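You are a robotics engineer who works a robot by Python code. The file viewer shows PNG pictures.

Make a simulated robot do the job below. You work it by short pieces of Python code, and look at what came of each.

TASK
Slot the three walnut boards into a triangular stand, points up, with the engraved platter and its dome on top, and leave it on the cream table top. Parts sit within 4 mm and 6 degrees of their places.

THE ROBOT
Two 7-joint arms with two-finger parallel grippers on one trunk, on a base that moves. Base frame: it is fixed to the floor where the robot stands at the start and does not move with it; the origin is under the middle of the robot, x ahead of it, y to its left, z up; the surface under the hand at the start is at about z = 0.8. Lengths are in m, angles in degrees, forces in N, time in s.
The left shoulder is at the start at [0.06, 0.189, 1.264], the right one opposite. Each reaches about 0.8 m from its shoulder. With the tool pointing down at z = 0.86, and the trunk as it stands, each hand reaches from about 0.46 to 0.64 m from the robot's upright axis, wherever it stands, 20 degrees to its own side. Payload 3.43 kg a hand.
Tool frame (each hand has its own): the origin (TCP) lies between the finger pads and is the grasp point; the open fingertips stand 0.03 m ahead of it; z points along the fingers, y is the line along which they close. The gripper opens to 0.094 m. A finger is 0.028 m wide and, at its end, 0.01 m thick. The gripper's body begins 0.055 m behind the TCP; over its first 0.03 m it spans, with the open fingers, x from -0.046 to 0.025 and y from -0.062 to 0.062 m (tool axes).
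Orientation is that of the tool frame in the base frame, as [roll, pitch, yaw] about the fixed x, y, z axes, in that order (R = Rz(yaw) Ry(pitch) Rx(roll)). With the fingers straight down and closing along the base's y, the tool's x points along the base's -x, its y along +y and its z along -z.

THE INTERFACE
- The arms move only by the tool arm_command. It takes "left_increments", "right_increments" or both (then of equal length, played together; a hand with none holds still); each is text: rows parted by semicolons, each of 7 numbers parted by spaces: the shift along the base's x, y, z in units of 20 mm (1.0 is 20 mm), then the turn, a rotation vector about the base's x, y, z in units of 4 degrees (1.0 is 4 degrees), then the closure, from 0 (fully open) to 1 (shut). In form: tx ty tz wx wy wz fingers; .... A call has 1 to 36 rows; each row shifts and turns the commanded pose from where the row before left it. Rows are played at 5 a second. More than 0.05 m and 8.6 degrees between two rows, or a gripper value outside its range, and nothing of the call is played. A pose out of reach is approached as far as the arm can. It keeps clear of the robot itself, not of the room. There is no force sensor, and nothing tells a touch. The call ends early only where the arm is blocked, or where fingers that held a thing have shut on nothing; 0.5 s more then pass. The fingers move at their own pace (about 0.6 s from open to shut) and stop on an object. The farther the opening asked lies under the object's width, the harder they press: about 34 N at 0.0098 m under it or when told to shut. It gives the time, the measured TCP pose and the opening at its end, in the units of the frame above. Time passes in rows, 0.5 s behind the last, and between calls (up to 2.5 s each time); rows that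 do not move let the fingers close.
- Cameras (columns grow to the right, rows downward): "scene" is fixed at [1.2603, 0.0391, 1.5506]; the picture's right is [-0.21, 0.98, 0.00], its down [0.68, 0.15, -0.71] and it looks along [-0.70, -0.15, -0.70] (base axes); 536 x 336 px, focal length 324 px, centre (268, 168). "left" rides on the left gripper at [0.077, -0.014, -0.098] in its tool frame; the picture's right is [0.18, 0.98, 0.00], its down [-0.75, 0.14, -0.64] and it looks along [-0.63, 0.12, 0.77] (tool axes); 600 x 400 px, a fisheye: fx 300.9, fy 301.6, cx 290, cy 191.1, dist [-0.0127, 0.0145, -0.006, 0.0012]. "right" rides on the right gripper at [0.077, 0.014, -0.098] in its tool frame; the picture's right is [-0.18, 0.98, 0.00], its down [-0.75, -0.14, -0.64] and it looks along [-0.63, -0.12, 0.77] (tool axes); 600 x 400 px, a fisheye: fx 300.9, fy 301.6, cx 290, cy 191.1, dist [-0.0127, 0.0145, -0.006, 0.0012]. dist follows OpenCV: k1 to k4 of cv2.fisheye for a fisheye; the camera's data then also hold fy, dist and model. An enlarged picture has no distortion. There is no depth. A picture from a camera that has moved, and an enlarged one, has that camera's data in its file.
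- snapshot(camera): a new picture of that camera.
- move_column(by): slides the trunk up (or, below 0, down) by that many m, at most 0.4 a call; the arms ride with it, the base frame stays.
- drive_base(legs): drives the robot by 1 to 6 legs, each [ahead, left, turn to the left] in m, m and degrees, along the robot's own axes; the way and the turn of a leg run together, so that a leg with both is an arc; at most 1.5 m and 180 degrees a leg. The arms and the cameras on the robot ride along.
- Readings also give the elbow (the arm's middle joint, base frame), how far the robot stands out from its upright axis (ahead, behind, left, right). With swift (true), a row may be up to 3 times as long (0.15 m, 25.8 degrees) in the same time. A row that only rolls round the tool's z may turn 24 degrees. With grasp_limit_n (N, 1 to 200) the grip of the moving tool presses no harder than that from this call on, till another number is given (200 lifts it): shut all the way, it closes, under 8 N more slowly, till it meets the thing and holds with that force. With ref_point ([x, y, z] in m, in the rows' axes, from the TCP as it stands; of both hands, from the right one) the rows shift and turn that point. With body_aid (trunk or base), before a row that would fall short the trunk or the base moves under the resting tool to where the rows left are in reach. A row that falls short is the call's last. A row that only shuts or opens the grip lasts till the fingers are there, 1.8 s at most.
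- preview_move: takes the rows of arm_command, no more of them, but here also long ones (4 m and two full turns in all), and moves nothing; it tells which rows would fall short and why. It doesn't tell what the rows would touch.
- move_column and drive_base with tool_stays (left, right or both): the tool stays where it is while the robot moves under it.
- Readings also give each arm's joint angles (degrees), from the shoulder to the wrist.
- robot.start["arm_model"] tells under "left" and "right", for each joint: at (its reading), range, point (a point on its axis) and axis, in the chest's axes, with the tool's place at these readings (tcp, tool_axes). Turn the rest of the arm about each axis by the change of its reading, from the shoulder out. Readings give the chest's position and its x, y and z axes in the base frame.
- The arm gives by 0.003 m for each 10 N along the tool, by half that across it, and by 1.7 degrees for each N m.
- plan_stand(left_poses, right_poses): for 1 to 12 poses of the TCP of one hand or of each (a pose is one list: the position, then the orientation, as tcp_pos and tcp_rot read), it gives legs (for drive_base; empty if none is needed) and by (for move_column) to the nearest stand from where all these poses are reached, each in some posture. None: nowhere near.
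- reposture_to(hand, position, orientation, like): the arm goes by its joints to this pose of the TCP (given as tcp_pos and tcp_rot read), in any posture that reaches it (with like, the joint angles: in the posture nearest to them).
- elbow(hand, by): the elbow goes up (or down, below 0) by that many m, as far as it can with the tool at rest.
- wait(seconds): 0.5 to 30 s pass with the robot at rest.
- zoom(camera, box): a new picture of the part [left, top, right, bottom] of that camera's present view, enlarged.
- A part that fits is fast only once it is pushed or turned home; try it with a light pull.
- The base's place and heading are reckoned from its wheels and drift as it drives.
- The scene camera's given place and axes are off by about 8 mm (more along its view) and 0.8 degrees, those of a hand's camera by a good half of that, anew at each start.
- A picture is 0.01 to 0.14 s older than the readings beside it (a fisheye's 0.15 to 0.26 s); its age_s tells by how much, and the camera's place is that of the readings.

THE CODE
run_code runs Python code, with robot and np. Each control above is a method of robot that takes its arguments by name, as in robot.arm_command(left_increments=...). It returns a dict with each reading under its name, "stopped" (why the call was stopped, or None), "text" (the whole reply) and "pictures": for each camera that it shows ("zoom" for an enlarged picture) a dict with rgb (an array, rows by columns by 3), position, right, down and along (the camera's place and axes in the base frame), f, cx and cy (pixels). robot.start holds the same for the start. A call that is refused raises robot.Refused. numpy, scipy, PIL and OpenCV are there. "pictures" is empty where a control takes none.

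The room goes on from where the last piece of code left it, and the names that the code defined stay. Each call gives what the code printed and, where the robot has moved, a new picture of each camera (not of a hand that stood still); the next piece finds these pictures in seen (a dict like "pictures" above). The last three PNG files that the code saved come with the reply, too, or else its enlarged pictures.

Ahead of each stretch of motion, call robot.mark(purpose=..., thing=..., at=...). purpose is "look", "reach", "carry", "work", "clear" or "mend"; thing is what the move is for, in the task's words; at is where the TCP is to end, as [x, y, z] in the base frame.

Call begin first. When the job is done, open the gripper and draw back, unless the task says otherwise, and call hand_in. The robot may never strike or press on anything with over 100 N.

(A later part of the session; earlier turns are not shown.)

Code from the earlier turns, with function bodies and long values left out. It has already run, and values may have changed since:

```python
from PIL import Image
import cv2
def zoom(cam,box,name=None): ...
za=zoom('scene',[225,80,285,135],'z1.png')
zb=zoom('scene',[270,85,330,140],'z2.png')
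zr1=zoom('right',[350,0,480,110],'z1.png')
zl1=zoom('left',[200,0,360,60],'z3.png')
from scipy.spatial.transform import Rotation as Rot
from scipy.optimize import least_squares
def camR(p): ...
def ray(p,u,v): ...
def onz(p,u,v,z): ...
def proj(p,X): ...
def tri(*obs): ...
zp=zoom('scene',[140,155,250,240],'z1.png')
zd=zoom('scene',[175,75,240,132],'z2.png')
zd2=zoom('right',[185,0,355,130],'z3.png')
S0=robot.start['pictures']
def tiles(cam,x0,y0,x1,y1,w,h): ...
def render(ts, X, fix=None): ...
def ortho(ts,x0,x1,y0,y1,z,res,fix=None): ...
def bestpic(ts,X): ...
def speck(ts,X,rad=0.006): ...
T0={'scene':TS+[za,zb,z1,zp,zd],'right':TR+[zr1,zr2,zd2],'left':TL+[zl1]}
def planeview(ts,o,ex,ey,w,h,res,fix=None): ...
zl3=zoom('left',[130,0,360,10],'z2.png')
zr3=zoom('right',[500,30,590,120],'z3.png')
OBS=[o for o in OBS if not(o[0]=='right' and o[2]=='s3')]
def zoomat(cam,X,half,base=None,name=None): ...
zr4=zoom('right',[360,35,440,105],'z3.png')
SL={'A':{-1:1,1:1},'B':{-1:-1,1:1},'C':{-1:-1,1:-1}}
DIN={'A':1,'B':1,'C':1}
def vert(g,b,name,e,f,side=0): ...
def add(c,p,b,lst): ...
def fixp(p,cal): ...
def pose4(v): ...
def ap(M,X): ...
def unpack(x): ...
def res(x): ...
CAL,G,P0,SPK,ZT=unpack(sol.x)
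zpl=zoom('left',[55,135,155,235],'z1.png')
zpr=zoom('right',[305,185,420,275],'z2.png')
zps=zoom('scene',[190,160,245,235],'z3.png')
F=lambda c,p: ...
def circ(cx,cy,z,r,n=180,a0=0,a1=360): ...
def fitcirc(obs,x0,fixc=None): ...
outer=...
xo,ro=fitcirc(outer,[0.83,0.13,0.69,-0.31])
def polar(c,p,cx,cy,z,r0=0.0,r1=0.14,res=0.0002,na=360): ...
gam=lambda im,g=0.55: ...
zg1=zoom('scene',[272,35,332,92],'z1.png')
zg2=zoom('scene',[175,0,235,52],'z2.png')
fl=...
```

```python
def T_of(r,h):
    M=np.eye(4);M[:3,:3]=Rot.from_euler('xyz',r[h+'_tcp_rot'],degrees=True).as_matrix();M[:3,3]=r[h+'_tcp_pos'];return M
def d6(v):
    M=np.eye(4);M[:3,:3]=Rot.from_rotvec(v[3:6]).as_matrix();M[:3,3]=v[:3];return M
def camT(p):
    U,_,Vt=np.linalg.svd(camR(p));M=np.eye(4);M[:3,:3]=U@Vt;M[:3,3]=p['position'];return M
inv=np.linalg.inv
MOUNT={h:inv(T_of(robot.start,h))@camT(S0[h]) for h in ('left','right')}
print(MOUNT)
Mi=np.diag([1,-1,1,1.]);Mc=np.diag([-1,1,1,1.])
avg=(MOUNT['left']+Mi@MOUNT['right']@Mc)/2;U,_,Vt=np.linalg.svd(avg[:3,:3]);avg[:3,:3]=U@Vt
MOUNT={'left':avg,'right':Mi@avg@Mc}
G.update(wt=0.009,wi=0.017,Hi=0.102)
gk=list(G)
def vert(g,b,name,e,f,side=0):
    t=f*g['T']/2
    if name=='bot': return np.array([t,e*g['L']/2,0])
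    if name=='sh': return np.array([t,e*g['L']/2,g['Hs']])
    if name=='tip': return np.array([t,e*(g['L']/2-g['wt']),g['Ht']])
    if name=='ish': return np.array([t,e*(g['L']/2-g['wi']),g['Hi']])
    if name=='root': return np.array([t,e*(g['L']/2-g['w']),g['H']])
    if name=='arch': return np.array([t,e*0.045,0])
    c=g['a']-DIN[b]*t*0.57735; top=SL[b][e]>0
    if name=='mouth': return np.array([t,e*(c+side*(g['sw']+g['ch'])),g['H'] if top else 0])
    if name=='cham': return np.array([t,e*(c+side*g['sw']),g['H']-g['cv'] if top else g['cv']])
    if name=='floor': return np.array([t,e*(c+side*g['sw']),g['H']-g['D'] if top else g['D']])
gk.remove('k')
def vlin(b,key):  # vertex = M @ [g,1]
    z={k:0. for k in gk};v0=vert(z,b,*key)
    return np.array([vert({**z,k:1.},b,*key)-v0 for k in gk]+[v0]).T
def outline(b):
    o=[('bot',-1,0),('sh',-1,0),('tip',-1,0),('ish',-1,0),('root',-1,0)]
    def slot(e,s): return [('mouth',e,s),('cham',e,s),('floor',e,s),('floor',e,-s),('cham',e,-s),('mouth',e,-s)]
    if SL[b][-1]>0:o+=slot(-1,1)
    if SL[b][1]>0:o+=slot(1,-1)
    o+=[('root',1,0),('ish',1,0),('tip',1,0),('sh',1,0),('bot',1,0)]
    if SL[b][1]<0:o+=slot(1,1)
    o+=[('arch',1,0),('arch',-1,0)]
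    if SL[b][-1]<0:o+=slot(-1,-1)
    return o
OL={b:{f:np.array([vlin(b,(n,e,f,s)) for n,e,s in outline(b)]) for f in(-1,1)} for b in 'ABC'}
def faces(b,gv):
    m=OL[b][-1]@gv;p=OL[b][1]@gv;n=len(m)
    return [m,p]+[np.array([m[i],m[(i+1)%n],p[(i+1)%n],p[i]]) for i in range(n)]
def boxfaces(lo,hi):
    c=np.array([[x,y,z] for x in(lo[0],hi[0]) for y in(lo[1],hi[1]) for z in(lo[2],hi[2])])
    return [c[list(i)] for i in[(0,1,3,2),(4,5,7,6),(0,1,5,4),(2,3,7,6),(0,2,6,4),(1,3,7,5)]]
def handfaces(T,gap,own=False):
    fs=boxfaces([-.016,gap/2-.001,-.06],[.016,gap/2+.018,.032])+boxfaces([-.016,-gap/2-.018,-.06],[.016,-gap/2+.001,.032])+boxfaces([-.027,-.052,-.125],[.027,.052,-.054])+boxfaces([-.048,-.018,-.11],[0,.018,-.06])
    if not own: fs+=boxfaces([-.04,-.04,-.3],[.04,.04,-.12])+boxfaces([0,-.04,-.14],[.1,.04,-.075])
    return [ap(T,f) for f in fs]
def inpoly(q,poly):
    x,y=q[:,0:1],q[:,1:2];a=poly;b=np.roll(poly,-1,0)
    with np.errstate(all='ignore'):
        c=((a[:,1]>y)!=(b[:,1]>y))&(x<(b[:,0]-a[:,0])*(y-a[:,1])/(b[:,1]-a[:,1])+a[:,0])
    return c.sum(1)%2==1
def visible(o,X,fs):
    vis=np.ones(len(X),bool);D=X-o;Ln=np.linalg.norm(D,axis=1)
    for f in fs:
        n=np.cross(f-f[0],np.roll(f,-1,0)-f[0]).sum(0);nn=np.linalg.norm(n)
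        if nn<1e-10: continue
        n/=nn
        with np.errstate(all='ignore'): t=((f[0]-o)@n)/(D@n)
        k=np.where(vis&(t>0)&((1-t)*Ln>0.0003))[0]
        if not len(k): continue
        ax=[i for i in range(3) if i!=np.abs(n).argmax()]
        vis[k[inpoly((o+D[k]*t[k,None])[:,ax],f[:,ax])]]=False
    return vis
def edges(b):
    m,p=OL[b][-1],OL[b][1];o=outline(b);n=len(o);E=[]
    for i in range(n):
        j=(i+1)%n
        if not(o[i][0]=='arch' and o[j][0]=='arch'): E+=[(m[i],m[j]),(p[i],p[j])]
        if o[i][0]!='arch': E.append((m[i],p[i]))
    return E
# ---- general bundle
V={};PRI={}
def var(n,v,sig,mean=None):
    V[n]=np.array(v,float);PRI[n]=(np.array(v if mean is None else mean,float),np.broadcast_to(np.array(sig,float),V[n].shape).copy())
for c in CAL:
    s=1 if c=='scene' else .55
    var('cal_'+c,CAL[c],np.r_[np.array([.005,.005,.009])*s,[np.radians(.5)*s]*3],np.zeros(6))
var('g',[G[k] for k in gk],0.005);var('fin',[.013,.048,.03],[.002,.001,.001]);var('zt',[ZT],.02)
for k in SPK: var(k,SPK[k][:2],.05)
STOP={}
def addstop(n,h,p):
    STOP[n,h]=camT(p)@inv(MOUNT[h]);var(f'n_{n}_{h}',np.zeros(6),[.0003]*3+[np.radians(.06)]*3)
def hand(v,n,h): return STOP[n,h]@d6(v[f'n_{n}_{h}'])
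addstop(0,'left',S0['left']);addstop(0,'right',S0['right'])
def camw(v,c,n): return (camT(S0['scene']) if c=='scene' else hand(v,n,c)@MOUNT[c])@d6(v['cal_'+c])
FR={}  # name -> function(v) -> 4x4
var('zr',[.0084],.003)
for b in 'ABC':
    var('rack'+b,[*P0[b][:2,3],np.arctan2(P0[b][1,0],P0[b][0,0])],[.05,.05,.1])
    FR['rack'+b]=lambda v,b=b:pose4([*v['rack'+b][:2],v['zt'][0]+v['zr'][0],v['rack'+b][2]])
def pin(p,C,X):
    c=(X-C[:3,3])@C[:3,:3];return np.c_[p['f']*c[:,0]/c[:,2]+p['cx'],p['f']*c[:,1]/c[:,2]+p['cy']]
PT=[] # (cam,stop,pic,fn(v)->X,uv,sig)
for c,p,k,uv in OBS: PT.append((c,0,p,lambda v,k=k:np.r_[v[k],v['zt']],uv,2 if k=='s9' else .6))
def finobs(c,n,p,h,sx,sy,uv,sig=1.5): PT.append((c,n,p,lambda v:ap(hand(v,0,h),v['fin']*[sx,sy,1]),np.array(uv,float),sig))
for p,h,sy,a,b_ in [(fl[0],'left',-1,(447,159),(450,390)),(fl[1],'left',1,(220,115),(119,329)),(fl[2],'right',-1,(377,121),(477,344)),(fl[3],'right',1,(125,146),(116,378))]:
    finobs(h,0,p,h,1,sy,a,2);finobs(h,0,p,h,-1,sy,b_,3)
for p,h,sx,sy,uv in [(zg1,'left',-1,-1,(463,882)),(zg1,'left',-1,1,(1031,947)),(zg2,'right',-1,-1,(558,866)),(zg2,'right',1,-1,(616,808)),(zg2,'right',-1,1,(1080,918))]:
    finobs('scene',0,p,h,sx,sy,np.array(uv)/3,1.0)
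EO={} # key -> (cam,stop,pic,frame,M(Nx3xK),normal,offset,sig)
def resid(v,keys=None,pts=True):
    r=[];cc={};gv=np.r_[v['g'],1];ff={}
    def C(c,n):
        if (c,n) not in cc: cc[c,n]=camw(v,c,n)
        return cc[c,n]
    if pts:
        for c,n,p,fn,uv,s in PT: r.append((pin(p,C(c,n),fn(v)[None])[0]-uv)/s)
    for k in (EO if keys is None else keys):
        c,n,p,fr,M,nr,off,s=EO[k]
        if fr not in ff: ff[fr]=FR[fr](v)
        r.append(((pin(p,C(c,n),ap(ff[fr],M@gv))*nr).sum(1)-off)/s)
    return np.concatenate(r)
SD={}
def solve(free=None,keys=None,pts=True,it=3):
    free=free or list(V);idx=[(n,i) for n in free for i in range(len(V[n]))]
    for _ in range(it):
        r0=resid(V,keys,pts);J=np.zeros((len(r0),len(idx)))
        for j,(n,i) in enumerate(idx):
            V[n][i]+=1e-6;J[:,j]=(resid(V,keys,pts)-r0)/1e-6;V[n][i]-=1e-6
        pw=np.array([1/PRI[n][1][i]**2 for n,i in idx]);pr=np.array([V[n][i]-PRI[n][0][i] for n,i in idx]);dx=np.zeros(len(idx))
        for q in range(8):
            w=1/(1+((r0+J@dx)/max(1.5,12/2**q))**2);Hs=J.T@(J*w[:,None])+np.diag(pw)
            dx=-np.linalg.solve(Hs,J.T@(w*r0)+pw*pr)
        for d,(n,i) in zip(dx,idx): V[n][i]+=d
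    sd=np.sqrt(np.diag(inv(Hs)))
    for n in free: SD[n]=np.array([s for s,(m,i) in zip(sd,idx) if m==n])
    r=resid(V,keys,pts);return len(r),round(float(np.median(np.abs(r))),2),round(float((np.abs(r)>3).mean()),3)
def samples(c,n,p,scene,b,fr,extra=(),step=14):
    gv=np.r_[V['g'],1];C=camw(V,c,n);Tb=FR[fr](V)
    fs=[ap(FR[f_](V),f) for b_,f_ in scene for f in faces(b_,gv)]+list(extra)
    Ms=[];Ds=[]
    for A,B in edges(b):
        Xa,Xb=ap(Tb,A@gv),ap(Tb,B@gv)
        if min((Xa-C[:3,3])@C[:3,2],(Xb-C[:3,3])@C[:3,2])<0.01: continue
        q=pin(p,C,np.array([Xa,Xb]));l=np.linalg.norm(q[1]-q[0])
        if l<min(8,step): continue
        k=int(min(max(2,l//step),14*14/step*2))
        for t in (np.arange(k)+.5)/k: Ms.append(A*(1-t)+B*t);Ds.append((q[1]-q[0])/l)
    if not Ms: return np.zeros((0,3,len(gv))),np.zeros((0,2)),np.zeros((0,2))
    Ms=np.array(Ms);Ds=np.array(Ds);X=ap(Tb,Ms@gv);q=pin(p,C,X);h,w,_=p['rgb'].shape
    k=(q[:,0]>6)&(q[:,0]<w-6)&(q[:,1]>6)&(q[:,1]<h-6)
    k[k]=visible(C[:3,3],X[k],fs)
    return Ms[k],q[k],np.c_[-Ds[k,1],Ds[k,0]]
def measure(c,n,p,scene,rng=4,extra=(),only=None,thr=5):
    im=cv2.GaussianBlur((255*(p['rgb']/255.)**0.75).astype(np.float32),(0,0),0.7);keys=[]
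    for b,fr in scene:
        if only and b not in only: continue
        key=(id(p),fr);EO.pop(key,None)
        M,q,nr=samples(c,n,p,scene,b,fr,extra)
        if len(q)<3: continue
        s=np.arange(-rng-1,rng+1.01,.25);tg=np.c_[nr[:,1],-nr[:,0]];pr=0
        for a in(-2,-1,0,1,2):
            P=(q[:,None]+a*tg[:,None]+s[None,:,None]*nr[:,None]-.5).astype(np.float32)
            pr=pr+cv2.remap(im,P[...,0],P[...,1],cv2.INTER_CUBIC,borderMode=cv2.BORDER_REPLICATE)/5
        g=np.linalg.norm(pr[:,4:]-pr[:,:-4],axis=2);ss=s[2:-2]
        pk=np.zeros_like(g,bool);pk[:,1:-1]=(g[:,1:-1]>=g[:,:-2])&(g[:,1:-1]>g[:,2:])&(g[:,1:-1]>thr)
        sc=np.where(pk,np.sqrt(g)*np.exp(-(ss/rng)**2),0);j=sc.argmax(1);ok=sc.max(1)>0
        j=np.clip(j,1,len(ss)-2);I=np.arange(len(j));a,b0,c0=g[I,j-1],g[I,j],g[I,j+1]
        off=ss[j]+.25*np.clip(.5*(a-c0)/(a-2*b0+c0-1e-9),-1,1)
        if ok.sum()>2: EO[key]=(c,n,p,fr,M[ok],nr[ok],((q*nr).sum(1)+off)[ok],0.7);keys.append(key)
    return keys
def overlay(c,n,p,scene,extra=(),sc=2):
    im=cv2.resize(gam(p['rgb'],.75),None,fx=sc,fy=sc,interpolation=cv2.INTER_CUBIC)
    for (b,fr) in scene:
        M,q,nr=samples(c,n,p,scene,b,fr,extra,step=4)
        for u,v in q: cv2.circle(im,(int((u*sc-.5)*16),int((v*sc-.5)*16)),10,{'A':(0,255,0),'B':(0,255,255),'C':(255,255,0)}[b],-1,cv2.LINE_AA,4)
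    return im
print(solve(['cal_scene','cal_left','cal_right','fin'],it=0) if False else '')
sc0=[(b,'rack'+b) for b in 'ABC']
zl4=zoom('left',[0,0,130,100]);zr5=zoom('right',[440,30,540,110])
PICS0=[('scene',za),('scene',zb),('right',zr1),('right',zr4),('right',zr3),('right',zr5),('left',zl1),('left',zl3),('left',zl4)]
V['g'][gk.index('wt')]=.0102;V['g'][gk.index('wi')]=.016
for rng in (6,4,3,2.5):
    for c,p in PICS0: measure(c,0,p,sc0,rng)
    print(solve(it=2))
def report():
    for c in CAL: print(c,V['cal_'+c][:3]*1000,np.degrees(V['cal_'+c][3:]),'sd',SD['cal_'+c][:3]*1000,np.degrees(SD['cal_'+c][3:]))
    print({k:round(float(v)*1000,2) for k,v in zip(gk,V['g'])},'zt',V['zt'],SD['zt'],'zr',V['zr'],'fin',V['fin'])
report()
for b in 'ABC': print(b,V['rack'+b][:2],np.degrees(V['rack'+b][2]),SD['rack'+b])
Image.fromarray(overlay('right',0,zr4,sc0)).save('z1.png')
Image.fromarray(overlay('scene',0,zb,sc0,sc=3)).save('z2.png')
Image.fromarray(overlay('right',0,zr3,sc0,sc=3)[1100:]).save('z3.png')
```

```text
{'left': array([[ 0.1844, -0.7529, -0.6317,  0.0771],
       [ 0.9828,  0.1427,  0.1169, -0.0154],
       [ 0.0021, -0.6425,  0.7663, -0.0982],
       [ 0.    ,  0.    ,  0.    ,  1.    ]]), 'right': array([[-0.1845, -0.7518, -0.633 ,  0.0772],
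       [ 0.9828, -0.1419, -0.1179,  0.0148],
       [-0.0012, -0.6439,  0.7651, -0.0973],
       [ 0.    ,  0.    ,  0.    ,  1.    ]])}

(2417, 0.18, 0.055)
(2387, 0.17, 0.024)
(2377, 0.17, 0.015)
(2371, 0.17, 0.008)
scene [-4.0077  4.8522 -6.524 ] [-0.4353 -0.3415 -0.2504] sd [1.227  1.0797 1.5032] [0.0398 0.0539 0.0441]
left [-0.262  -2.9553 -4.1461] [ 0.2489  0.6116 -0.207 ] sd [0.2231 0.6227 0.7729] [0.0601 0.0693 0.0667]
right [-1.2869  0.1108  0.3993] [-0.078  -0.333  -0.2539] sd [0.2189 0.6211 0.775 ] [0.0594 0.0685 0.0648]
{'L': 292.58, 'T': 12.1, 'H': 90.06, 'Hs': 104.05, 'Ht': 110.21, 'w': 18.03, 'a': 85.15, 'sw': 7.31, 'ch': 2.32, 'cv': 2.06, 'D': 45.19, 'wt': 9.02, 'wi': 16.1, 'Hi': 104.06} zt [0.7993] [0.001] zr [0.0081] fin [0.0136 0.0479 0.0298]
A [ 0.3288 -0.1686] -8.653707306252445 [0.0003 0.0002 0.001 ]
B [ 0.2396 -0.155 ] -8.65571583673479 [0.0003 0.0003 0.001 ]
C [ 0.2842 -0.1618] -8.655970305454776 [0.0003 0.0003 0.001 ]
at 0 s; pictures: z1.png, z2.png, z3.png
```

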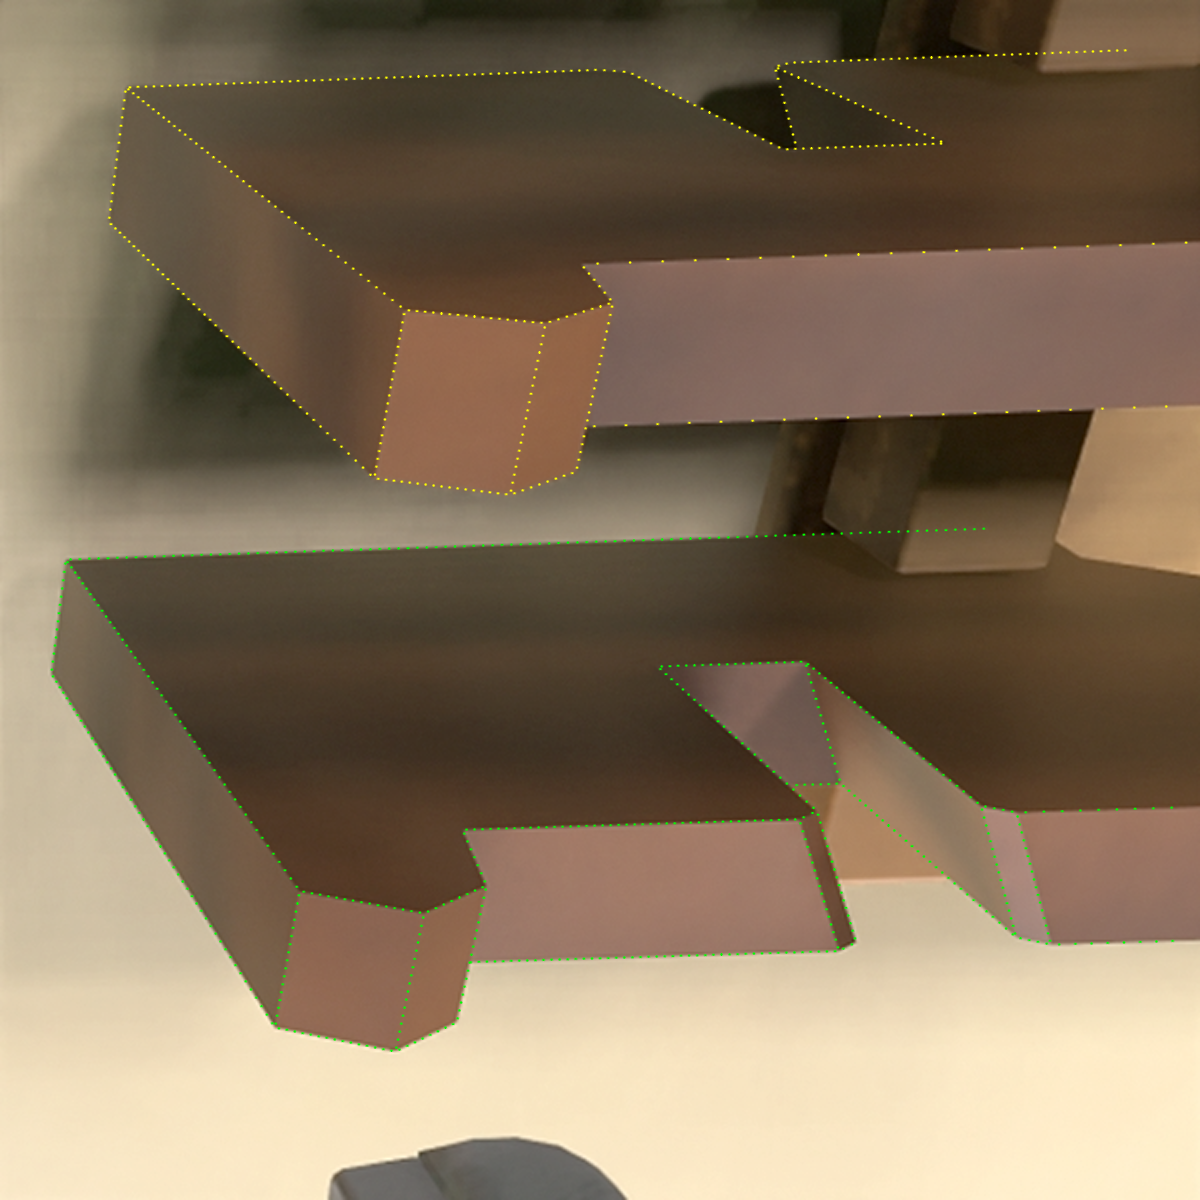

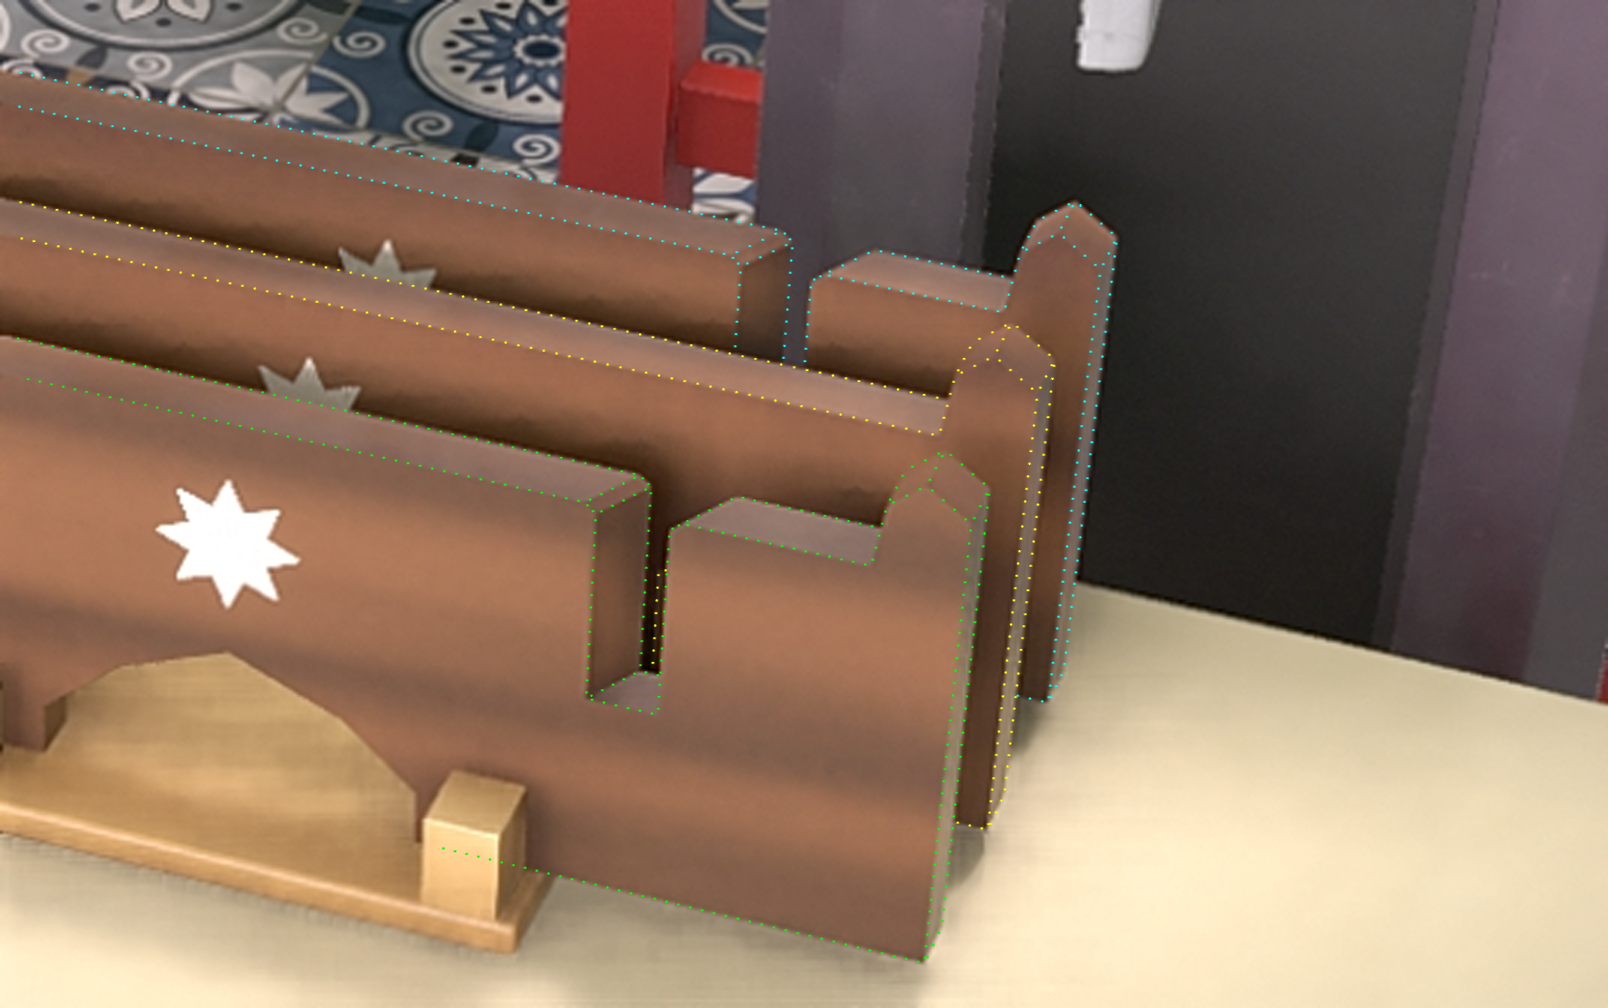

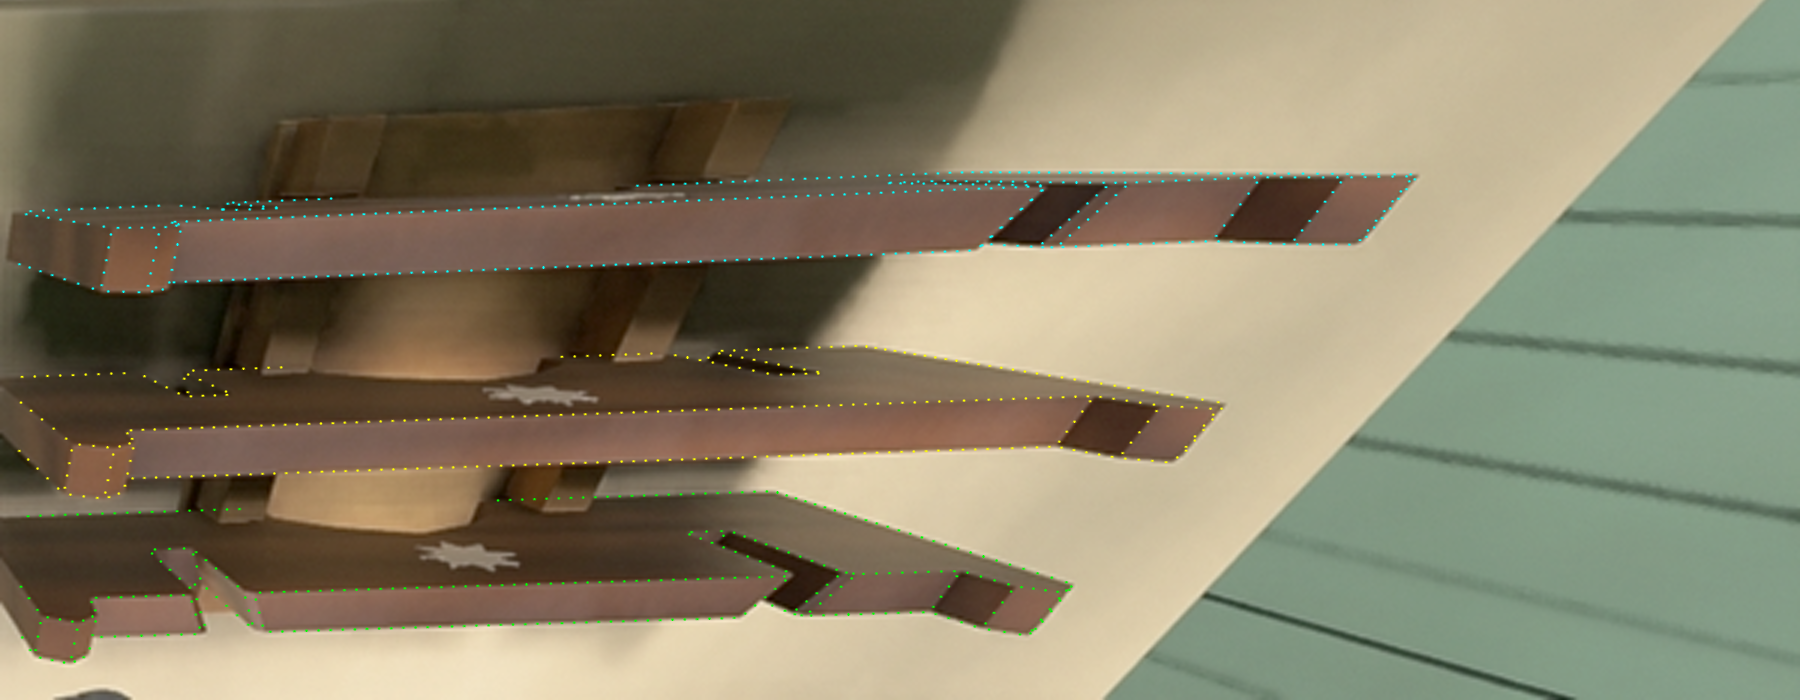

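```python
for k,v in dict(T=.012,H=.09,Hs=.104,Ht=.11,w=.018,a=.085,wt=.009,wi=.016,Hi=.104).items():
    PRI['g'][0][gk.index(k)]=v;PRI['g'][1][gk.index(k)]=.0001
print(solve(it=2));report()
def Fw(c,p,n=0):
    C=camw(V,c,n);q=dict(p);q['position']=C[:3,3];q['right'],q['down'],q['along']=C[:3,:3].T;return q
F=Fw
print('knob top',tri((F('scene',zd),244,46),(F('right',zd2),286,386)))
for uv in [(370,127),(320,305),(193,88),(85,187)]: print(uv,onz(F('scene',S0['scene']),*uv,0.8))
AM=robot.start['arm_model']
def fk(h,q,chest=np.array([0.0019,-0.0001,1.2641])):
    m=AM[h];M=np.eye(4);pts=[]
    for i in range(7):
        a=np.array(m['axis'][i]);a=a/np.linalg.norm(a);pt=np.array(m['point'][i]);pts.append(ap(M,pt))
        R=Rot.from_rotvec(a*np.radians(q[i]-m['at'][i])).as_matrix();J=np.eye(4);J[:3,:3]=R;J[:3,3]=pt-R@pt;M=M@J
    T=np.eye(4);T[:3,:3]=np.array(m['tool_axes']).T;T[:3,3]=m['tcp'];T=M@T;T[:3,3]+=chest
    return T,np.array(pts)+chest
def ik(h,T,q0=None,chest=np.array([0.0019,-0.0001,1.2641])):
    m=AM[h];rg=np.array(m['range']);q0=np.clip(np.array(q0 if q0 is not None else m['at'],float),rg[:,0]+1.1,rg[:,1]-1.1)
    def r(q):
        A,_=fk(h,q,chest);return np.r_[(A[:3,3]-T[:3,3])*1000,np.degrees(Rot.from_matrix(A[:3,:3].T@T[:3,:3]).as_rotvec())*3,(q-q0)*0.003]
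    s=least_squares(r,q0,bounds=(rg[:,0]+1,rg[:,1]-1));return np.round(s.x,0),round(float(np.linalg.norm(s.fun[:6])),1)
RD=Rot.from_euler('xyz',[180,0,180],degrees=True).as_matrix()
Rz=lambda a:Rot.from_euler('z',a,degrees=True).as_matrix()
def mk(p,R):
    M=np.eye(4);M[:3,:3]=R;M[:3,3]=p;return M
def down(p,psi): return mk(p,Rz(psi)@RD)
for b in 'ABC':
    for z in(.9,1.0): print(b,z,ik('left',down([*V['rack'+b][:2],z],-98.7),[-50,40,20,90,0,30,-40]))
for p in [(.5,-.03),(.53,-.07),(.56,-.08)]: print(p,ik('left',down([*p,.89],0)))
def side(p,head,al,sgn):
    z=Rz(head)@np.array([np.cos(np.radians(al)),0,-np.sin(np.radians(al))]);x=sgn*Rz(head)@np.array([0,1.,0]);return mk(p,np.c_[x,np.cross(z,x),z])
for c,z in(((.709,-.312),.825),((.52,-.03),.915),((.55,-.02),.915)):
  for head in(-10,20,45,70,90):
    p=np.r_[c,z]-Rz(head)@[.147,0,0];print(c,head,ik('right',side(p,head,38,1),[10,50,50,90,0,-60,90]))
def delta(A,B,g):
    return ' '.join(f'{x:.4f}' for x in np.r_[(B[:3,3]-A[:3,3])/.02,np.degrees(Rot.from_matrix(B[:3,:3]@A[:3,:3].T).as_rotvec())/4,g])
def prev(h,A,Ts):
    Ts=[A]+Ts;r=robot.preview_move(**{h+'_increments':';'.join(delta(a,b,0) for a,b in zip(Ts,Ts[1:]))});print(r['text'])
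prev('left',T_of(robot.start,'left'),[down([.329,-.169,.96],-98.7),down([.329,-.169,.89],-98.7),down([.24,-.155,.89],-98.7),down([.24,-.155,1.02],-98.7),down([.53,-.07,1.02],0),down([.53,-.07,.88],0)])
```

```text
(2371, 0.17, 0.009)
scene [-3.9982  4.5377 -5.4303] [-0.4323 -0.3454 -0.2519] sd [1.2215 1.0338 0.9804] [0.0394 0.0536 0.044 ]
left [-0.2878 -2.9758 -4.0464] [ 0.2482  0.6134 -0.2078] sd [0.2215 0.6224 0.7662] [0.0601 0.0692 0.0667]
right [-1.2504  0.1023  0.5452] [-0.0781 -0.3355 -0.2567] sd [0.2176 0.6208 0.7595] [0.0593 0.0683 0.0647]
{'L': 292.27, 'T': 12.09, 'H': 89.97, 'Hs': 103.97, 'Ht': 110.06, 'w': 18.01, 'a': 85.06, 'sw': 7.3, 'ch': 2.32, 'cv': 2.06, 'D': 45.14, 'wt': 9.0, 'wi': 16.07, 'Hi': 103.99} zt [0.7996] [0.001] zr [0.0081] fin [0.0136 0.0479 0.0298]
knob top (array([ 0.2692, -0.4314,  0.927 ]), [np.float64(0.2), np.float64(0.2)])
(370, 127) [0.234  0.1987 0.8   ]
(320, 305) [0.9417 0.086  0.8   ]
(193, 88) [ 0.1172 -0.5559  0.8   ]
(85, 187) [ 0.7348 -0.6647  0.8   ]
A 0.9 (array([-53.,  61.,  19.,  74.,   0.,  25., -45.]), 0.0)
A 1.0 (array([-53.,  46.,  18.,  83.,   0.,  33., -45.]), 0.0)
B 0.9 (array([-63.,  52.,  27.,  87.,   0.,  15., -36.]), 0.0)
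B 1.0 (array([-63.,  37.,  24.,  96.,   0.,  23., -36.]), 0.0)
C 0.9 (array([-58.,  56.,  23.,  81.,   0.,  20., -41.]), 0.0)
C 1.0 (array([-58.,  41.,  21.,  90.,   0.,  28., -41.]), 0.0)
(0.5, -0.03) (array([-27.,  71.,  13.,  62.,  -0.,  34.,  27.]), 0.0)
(0.53, -0.07) (array([-29.,  83.,   4.,  47.,  -0.,  46.,  29.]), 0.0)
(0.56, -0.08) (array([-28.,  98., -12.,  39.,  -0.,  54.,  28.]), 4.9)
(0.709, -0.312) -10 (array([ 12.,  75.,  35.,  64.,  -2., -46.,  90.]), 0.0)
(0.709, -0.312) 20 (array([ 33.,  88.,  17.,  55., -69., -42., 113.]), 0.0)
(0.709, -0.312) 45 (array([  38.,  120.,  -12.,   20., -118.,  -57.,  152.]), 26.9)
(0.709, -0.312) 70 (array([  36.,  116.,  -12.,   20., -127.,  -56.,  144.]), 104.3)
(0.709, -0.312) 90 (array([  32.,  113.,  -12.,   20., -134.,  -54.,  136.]), 162.0)
(0.52, -0.03) -10 (array([-54.,  50.,  46.,  94.,  57., -57., 101.]), 0.0)
(0.52, -0.03) 20 (array([-17.,  45.,  60.,  99.,  -2., -76.,  89.]), 0.0)
(0.52, -0.03) 45 (array([ 14.,  49.,  49.,  95., -52., -59.,  78.]), 0.0)
(0.52, -0.03) 70 (array([ 21.,  62.,  29.,  79., -98., -53., 102.]), 0.0)
(0.52, -0.03) 90 (array([  18.,   78.,   17.,   54., -126.,  -67.,  123.]), 0.0)
(0.55, -0.02) -10 (array([-50.,  52.,  43.,  90.,  56., -55.,  96.]), 0.0)
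(0.55, -0.02) 20 (array([-17.,  46.,  56.,  97.,  -2., -71.,  89.]), 0.0)
(0.55, -0.02) 45 (array([ 11.,  51.,  45.,  91., -51., -57.,  83.]), 0.0)
(0.55, -0.02) 70 (array([ 18.,  65.,  26.,  74., -99., -53., 108.]), 0.0)
(0.55, -0.02) 90 (array([  16.,   85.,   11.,   46., -126.,  -70.,  130.]), 0.0)
every row is in reach
at 0 s; pictures: scene
```

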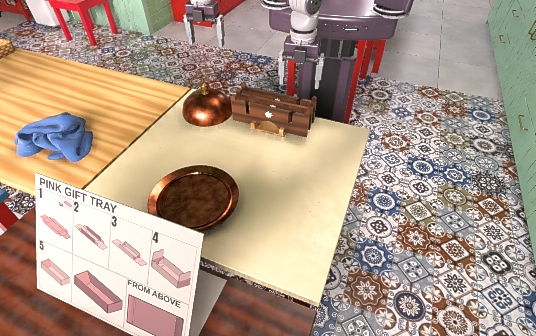

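```python
from scipy.interpolate import interp1d
from scipy.ndimage import gaussian_filter1d
CMD={h:T_of(robot.start,h) for h in('left','right')};GR={'left':0.,'right':0.};LAST=robot.start
clo=lambda gap:float(np.clip(1-gap/0.094,0,1))
def sstep(x,a=0,b=1):
    x=np.clip((x-a)/(b-a),0,1);return x*x*(3-2*x)
def polyline(pts,rad=0.04,n=600):
    pts=[np.array(p,float) for p in pts];out=[pts[0]];rad=np.broadcast_to(rad,(max(len(pts)-2,1),))
    for i in range(1,len(pts)-1):
        a,b,c=pts[i-1],pts[i],pts[i+1];la,lc=np.linalg.norm(b-a),np.linalg.norm(c-b)
        p0=b+(a-b)*min(rad[i-1]/la,1 if i==1 else .5);p2=b+(c-b)*min(rad[i-1]/lc,1 if i==len(pts)-2 else .5)
        out+=[(1-t)**2*p0+2*t*(1-t)*b+t*t*p2 for t in np.linspace(0,1,25)]
    out=np.array(out+[pts[-1]]);s=np.r_[0,np.cumsum(np.linalg.norm(np.diff(out,axis=0),axis=1)+1e-9)]
    return interp1d(s/s[-1],out,axis=0)(np.linspace(0,1,n)),s[-1]
def timed(Ts,gs,v=0.035,w=7.8,ramp=2.5):
    P=np.array([T[:3,3] for T in Ts]);R=Rot.from_matrix([T[:3,:3] for T in Ts])
    c=np.maximum(np.linalg.norm(np.diff(P,axis=0),axis=1)/np.broadcast_to(v,len(Ts))[1:],np.degrees((R[1:]*R[:-1].inv()).magnitude())/w)+1e-9
    c=np.r_[0,np.cumsum(c)];N=max(1,int(np.ceil(c[-1])))
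    while True:
        t=np.arange(N)+.5;vel=np.minimum(1,np.minimum(t,N-t)/ramp)
        if vel.sum()>=c[-1]: break
        N+=1
    u=np.cumsum(vel)/vel.sum()*c[-1];idx=np.round(np.interp(u,c,np.arange(len(Ts)))).astype(int);idx[-1]=len(Ts)-1
    return [(Ts[i],gs[i]) for i in idx]
def psi_of(T): return np.degrees(np.arctan2(-T[1,0],-T[0,0]))
def path(T0,via,T1,g0,g1,dpsi=None,rot=(0,1),grip=(0,1),rad=.04,v=.035,w=7.8,vfun=None):
    P,Ln=polyline([T0[:3,3],*via,T1[:3,3]],rad);s=np.linspace(0,1,len(P));k=np.clip((s-rot[0])/(rot[1]-rot[0]),0,1);k=.5*k+.5*sstep(k)
    d=dpsi or 0;rv=Rot.from_matrix(Rz(-d)@T1[:3,:3]@T0[:3,:3].T).as_rotvec()
    Ts=[mk(p,Rz(d*a)@Rot.from_rotvec(rv*a).as_matrix()@T0[:3,:3]) for p,a in zip(P,k)]
    return timed(Ts,g0+(g1-g0)*sstep(s,*grip),v if vfun is None else vfun(s*Ln,Ln),w)
def rows(h,tr,T0=None):
    Ts=[CMD[h] if T0 is None else T0]+[t for t,g in tr]
    return ';'.join(delta(a,b,g) for a,b,(t,g) in zip(Ts,Ts[1:],tr))
def play(**trs):
    global LAST
    r=robot.arm_command(**{h+'_increments':rows(h,tr) for h,tr in trs.items() if h in CMD},**{k:v for k,v in trs.items() if k not in CMD});LAST=r
    for h,tr in trs.items():
        if h not in CMD: continue
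        CMD[h]=tr[-1][0].copy();GR[h]=tr[-1][1];M=T_of(r,h)
        print(h,len(tr),'rows; stopped',r['stopped'],'pos',M[:3,3],'err mm',(M[:3,3]-CMD[h][:3,3])*1000,'deg',np.degrees(Rot.from_matrix(M[:3,:3]@CMD[h][:3,:3].T).as_rotvec()),'gap',r[h+'_finger_gap'],'q',r[h+'_joint angles'],'chest',r['chest position'],'t',r['clock'])
    return r
ZG=0.075
def rackgrasp(b,dz=0):
    T=FR['rack'+b](V);return down(T[:3,3]+[0,0,ZG+dz],np.degrees(V['rack'+b][2])-90)
T1=rackgrasp('A',0.065)
tr=path(CMD['left'],[T1[:3,3]+[0,0,.06]],T1,0,clo(.032),dpsi=-98.6,rot=(0,.9),grip=(0,.8),rad=.06)
robot.mark(purpose='reach',thing='walnut board with two top slots',at=list(rackgrasp('A')[:3,3]))
r=play(left=tr);print(r['text'])
```

```text
left 16 rows; stopped None pos [ 0.3287 -0.1696  0.9505] err mm [-0.0681 -0.927   2.8533] deg [-0.1536  0.3262  0.3514] gap 0.0316 q [-52.9, 51.5, 21.5, 78.7, 0.6, 28.2, -45.8] chest [0.002, -0.0025, 1.2632] t 4.2
clock: 4.2
left_tcp_pos: [0.3287, -0.1696, 0.9505]
left_tcp_rot: [-179.7, 0.2, 81.7]
left_finger_gap: 0.0316
left_joint angles: [-52.9, 51.5, 21.5, 78.7, 0.6, 28.2, -45.8]
left_elbow: [0.2337, -0.0424, 1.3774]
right_tcp_pos: [0.2611, -0.3999, 1.1029]
right_tcp_rot: [179.9, -0.1, -179.9]
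right_finger_gap: 0.094
right_joint angles: [46.2, 11.8, 18.7, 124.4, -0.1, 25.1, -46.2]
right_elbow: [0.1599, -0.2919, 1.5391]
left joints allow a turn about the tool's z of: [120.0, -210.0]
trunk travel left (down, up): [-0.836, 0.154]
robot x, y, heading: [0.003, 0.0051, 0.1]
stands out: [0.383, 0.23, 0.279, 0.462]
chest position: [0.002, -0.0025, 1.2632]
chest axes: [[1.0, 0.0, -0.001], [0.0, 1.0, 0.0018], [0.001, -0.0018, 1.0]]
at 4 s; pictures: scene, left
```

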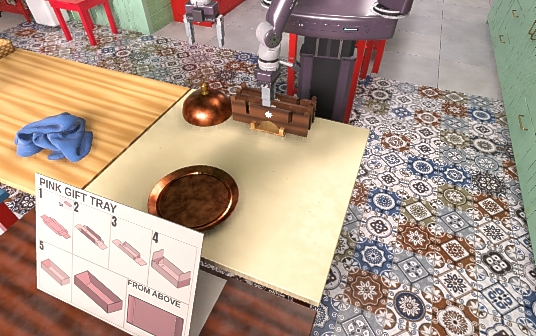

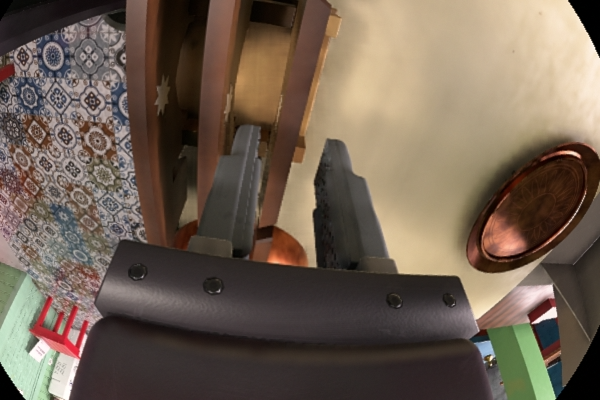

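```python
NS=0;SNAP={};PIC={}
def newstop():
    global NS
    NS+=1;SNAP[NS]={};PIC[NS]=[]
    for h in('left','right'):
        r=robot.snapshot(camera=h);SNAP[NS][h]=r['pictures'][h];addstop(NS,h,r['pictures'][h])
        M=STOP[NS,h];print('stop',NS,h,M[:3,3],'err',(M[:3,3]-CMD[h][:3,3])*1000,np.degrees(Rot.from_matrix(M[:3,:3]@CMD[h][:3,:3].T).as_rotvec()))
    SNAP[NS]['scene']=S0['scene'];return r
r=newstop();print(r['text'])
def take(c,box):
    p=zoom(c,box);PIC[NS].append((c,p));return p
def hands(n,c): return [f for h in('left','right') for f in handfaces(hand(V,n,h),LAST[h+'_finger_gap'],own=(c==h))]
p1=take('left',[110,0,370,260]);p2=take('left',[110,0,400,10]);p3=take('left',[450,130,600,280])
for rng in(10,5,3):
    ks=[k for c,p in PIC[NS][:2] for k in measure(c,NS,p,sc0,rng,hands(NS,c))]
    print(solve([f'n_{NS}_left'] if rng>5 else None,it=2))
report()
for n in V:
    if n.startswith('n_'): print(n,V[n][:3]*1000,np.degrees(V[n][3:]))
for b in 'ABC': print(b,V['rack'+b][:2],np.degrees(V['rack'+b][2]),SD['rack'+b])
Image.fromarray(overlay('left',NS,p1,sc0,hands(NS,'left'))).save('z1.png')
Image.fromarray(overlay('left',NS,p2,sc0,hands(NS,'left'))).save('z2.png')
Image.fromarray(gam(p3['rgb'])).save('z3.png')
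```

```text
stop 1 left [ 0.3295 -0.1694  0.9482] err [ 0.7618 -0.7051  0.536 ] [-0.0107  0.0506  0.4387]
stop 1 right [ 0.2611 -0.4002  1.1024] err [-0.066  -0.7283 -0.4814] [ 0.0233  0.0088 -0.0027]
taken
(2899, 0.18, 0.024)
(2885, 0.17, 0.012)
(2883, 0.17, 0.009)
scene [-4.1612  4.0958 -5.4778] [-0.4478 -0.3376 -0.2418] sd [1.1859 1.0108 0.9564] [0.0382 0.0522 0.0424]
left [ 0.045  -3.042  -3.7329] [ 0.2357  0.4958 -0.2178] sd [0.178  0.6133 0.7504] [0.0448 0.0552 0.0567]
right [-1.2153  0.1416  0.5886] [-0.0755 -0.3427 -0.2515] sd [0.2151 0.6203 0.7552] [0.0592 0.0676 0.0641]
{'L': 292.2, 'T': 12.08, 'H': 89.97, 'Hs': 103.96, 'Ht': 110.05, 'w': 18.01, 'a': 85.05, 'sw': 7.31, 'ch': 2.3, 'cv': 2.05, 'D': 45.15, 'wt': 9.0, 'wi': 16.06, 'Hi': 103.98} zt [0.7999] [0.001] zr [0.008] fin [0.0136 0.0478 0.0298]
n_0_left [-0.0448 -0.2051 -0.6018] [-0.0725  0.0426 -0.0949]
n_0_right [-0.0211  0.3498  0.1046] [ 0.0071 -0.0029 -0.0036]
n_1_left [-0.1427 -0.0636  0.4895] [ 0.0751 -0.0374  0.0659]
n_1_right [0. 0. 0.] [0. 0. 0.]
A [ 0.3289 -0.1686] -8.660533618271536 [0.0002 0.0002 0.001 ]
B [ 0.2399 -0.155 ] -8.663412528922215 [0.0002 0.0002 0.001 ]
C [ 0.2844 -0.1619] -8.664770517957399 [0.0002 0.0002 0.001 ]
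at 4 s; pictures: z1.png, z2.png, z3.png
```

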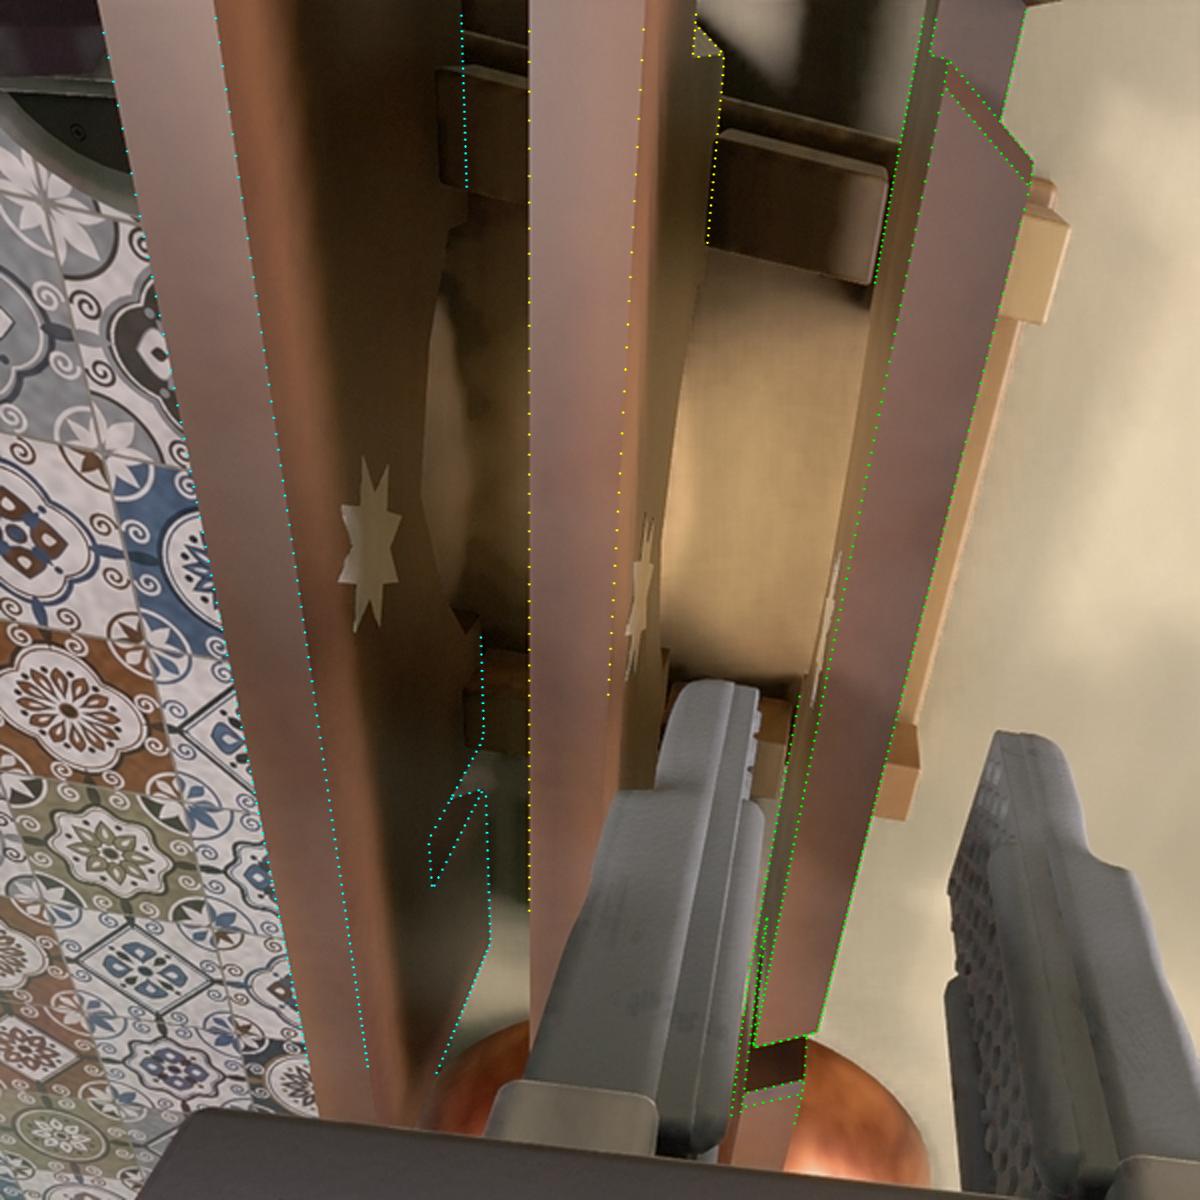

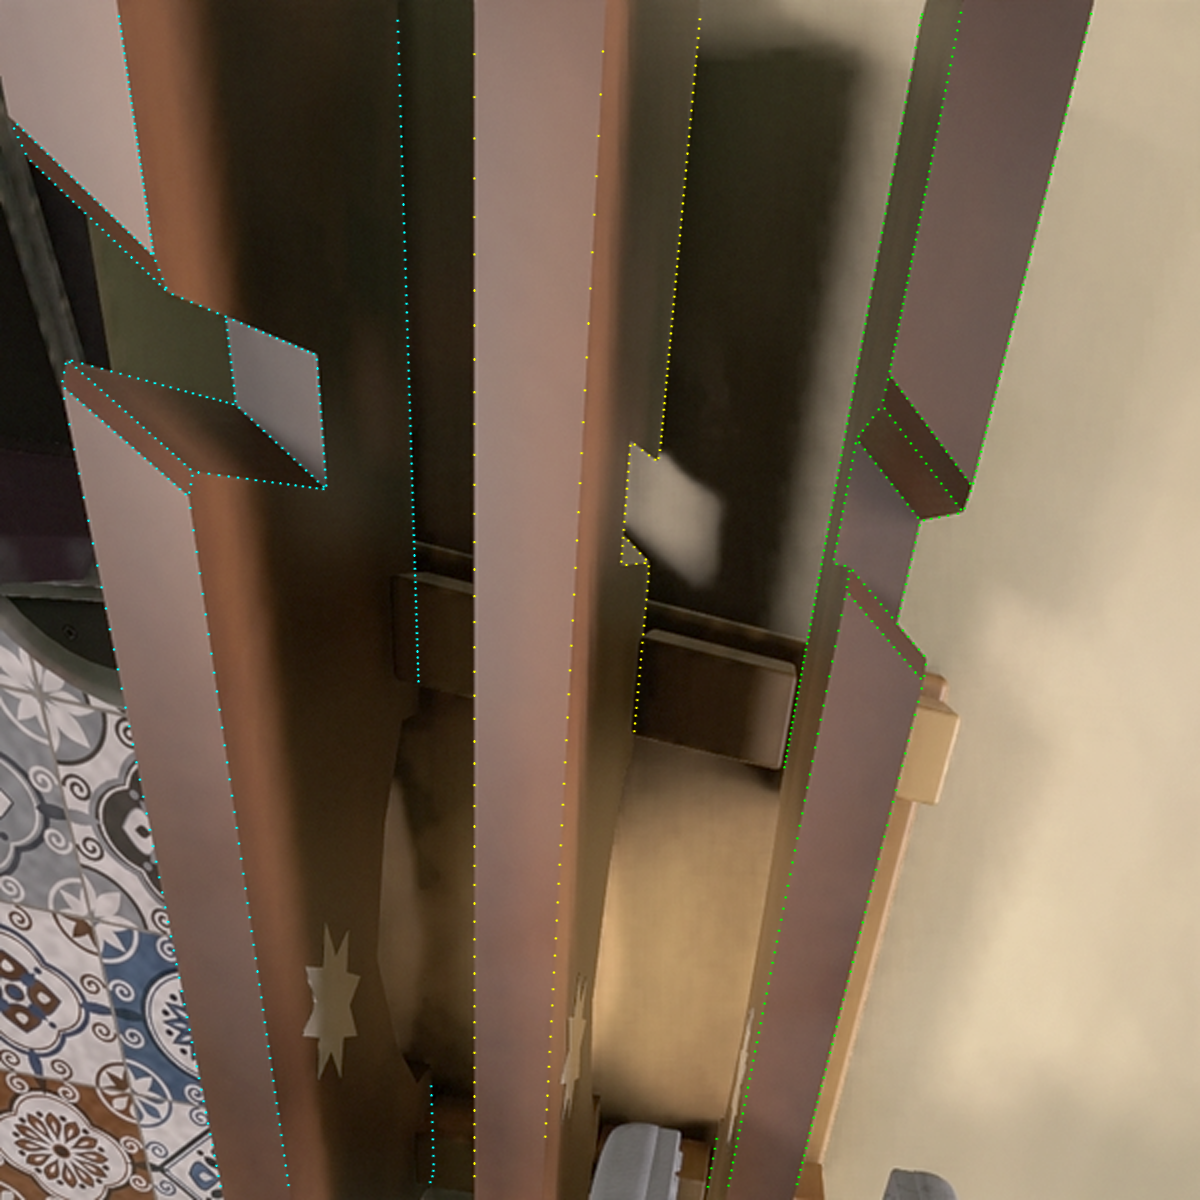

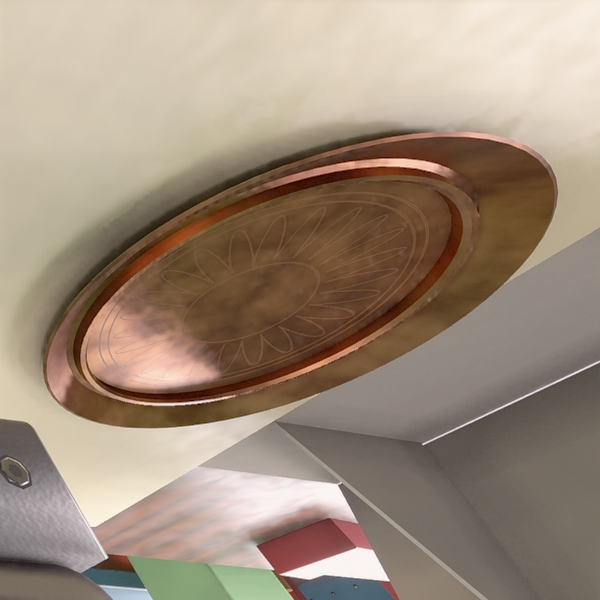

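```python
platpics=[('left',1,p3)]
T1=rackgrasp('A');T1[:3,3]+=[-.0005,.0005,-.0003]
tr=path(CMD['left'],[],T1,GR['left'],GR['left'],v=.025)
tr+=[(T1,clo(.02)),(T1,1.0)]
r=play(left=tr)
newstop()
def relvar(n,T,sig=(.003,.003,.003,.03,.03,.03)):
    var(n,np.zeros(6),sig);FR[n]=lambda v,T=T.copy():T@d6(v[n])
def show(T): return f'{T[:3,3]*1000} rpy {Rot.from_matrix(T[:3,:3]).as_euler("xyz",degrees=True)}'
relvar('A2',FR['rackA'](V));sc=[('A','A2'),('B','rackB'),('C','rackC')]
p1=take('left',[110,0,400,10]);p2=take('scene',[225,70,325,145]);p3=take('right',[350,0,480,110])
for rng in(10,5,3):
    ks=[k for c,p in PIC[NS] for k in measure(c,NS,p,sc,rng,hands(NS,c))]
    print(solve([f'n_{NS}_left',f'n_{NS}_right','A2'],ks,False,it=2))
print(show(FR['A2'](V)));print(show(FR['rackA'](V)));print('in hand',show(inv(hand(V,NS,'left'))@FR['A2'](V)))
for h in('left','right'): n=f'n_{NS}_{h}';print(n,V[n][:3]*1000,np.degrees(V[n][3:]))
Image.fromarray(overlay('left',NS,p1,sc,hands(NS,'left'),1)).save('z1.png')
Image.fromarray(overlay('scene',NS,p2,sc,hands(NS,'scene'))).save('z2.png')
```

```text
left 8 rows; stopped None pos [ 0.3287 -0.1676  0.8845] err mm [0.3048 0.5148 1.9097] deg [ 0.0607  0.3954 -0.1395] gap 0.016 q [-52.9, 61.8, 22.1, 71.7, 0.8, 24.5, -46.7] chest [0.0019, -0.0024, 1.2632] t 6.4
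stop 2 left [ 0.3279 -0.1673  0.8848] err [-0.5194  0.776   2.2344] [ 0.0914  0.4262 -0.1455]
stop 2 right [ 0.2611 -0.4001  1.1025] err [-0.0626 -0.634  -0.3779] [ 0.0182  0.0072 -0.0006]
(760, 0.31, 0.121)
(750, 0.29, 0.048)
(742, 0.28, 0.018)
[ 328.8759 -168.5251  808.303 ] rpy [ 0.0204 -0.0091 -8.69  ]
[ 328.8952 -168.6148  807.8903] rpy [ 0.      0.     -8.6605]
in hand [-0.9243  1.6643 75.7714] rpy [-179.9828    0.2817   89.9512]
n_2_left [-0.1007 -0.1293  0.7441] [-0.1625 -0.0231 -0.0672]
n_2_right [0.0096 0.2121 0.0851] [-0.0158 -0.0211 -0.0196]
at 6 s; pictures: scene, left, z1.png, z2.png
```

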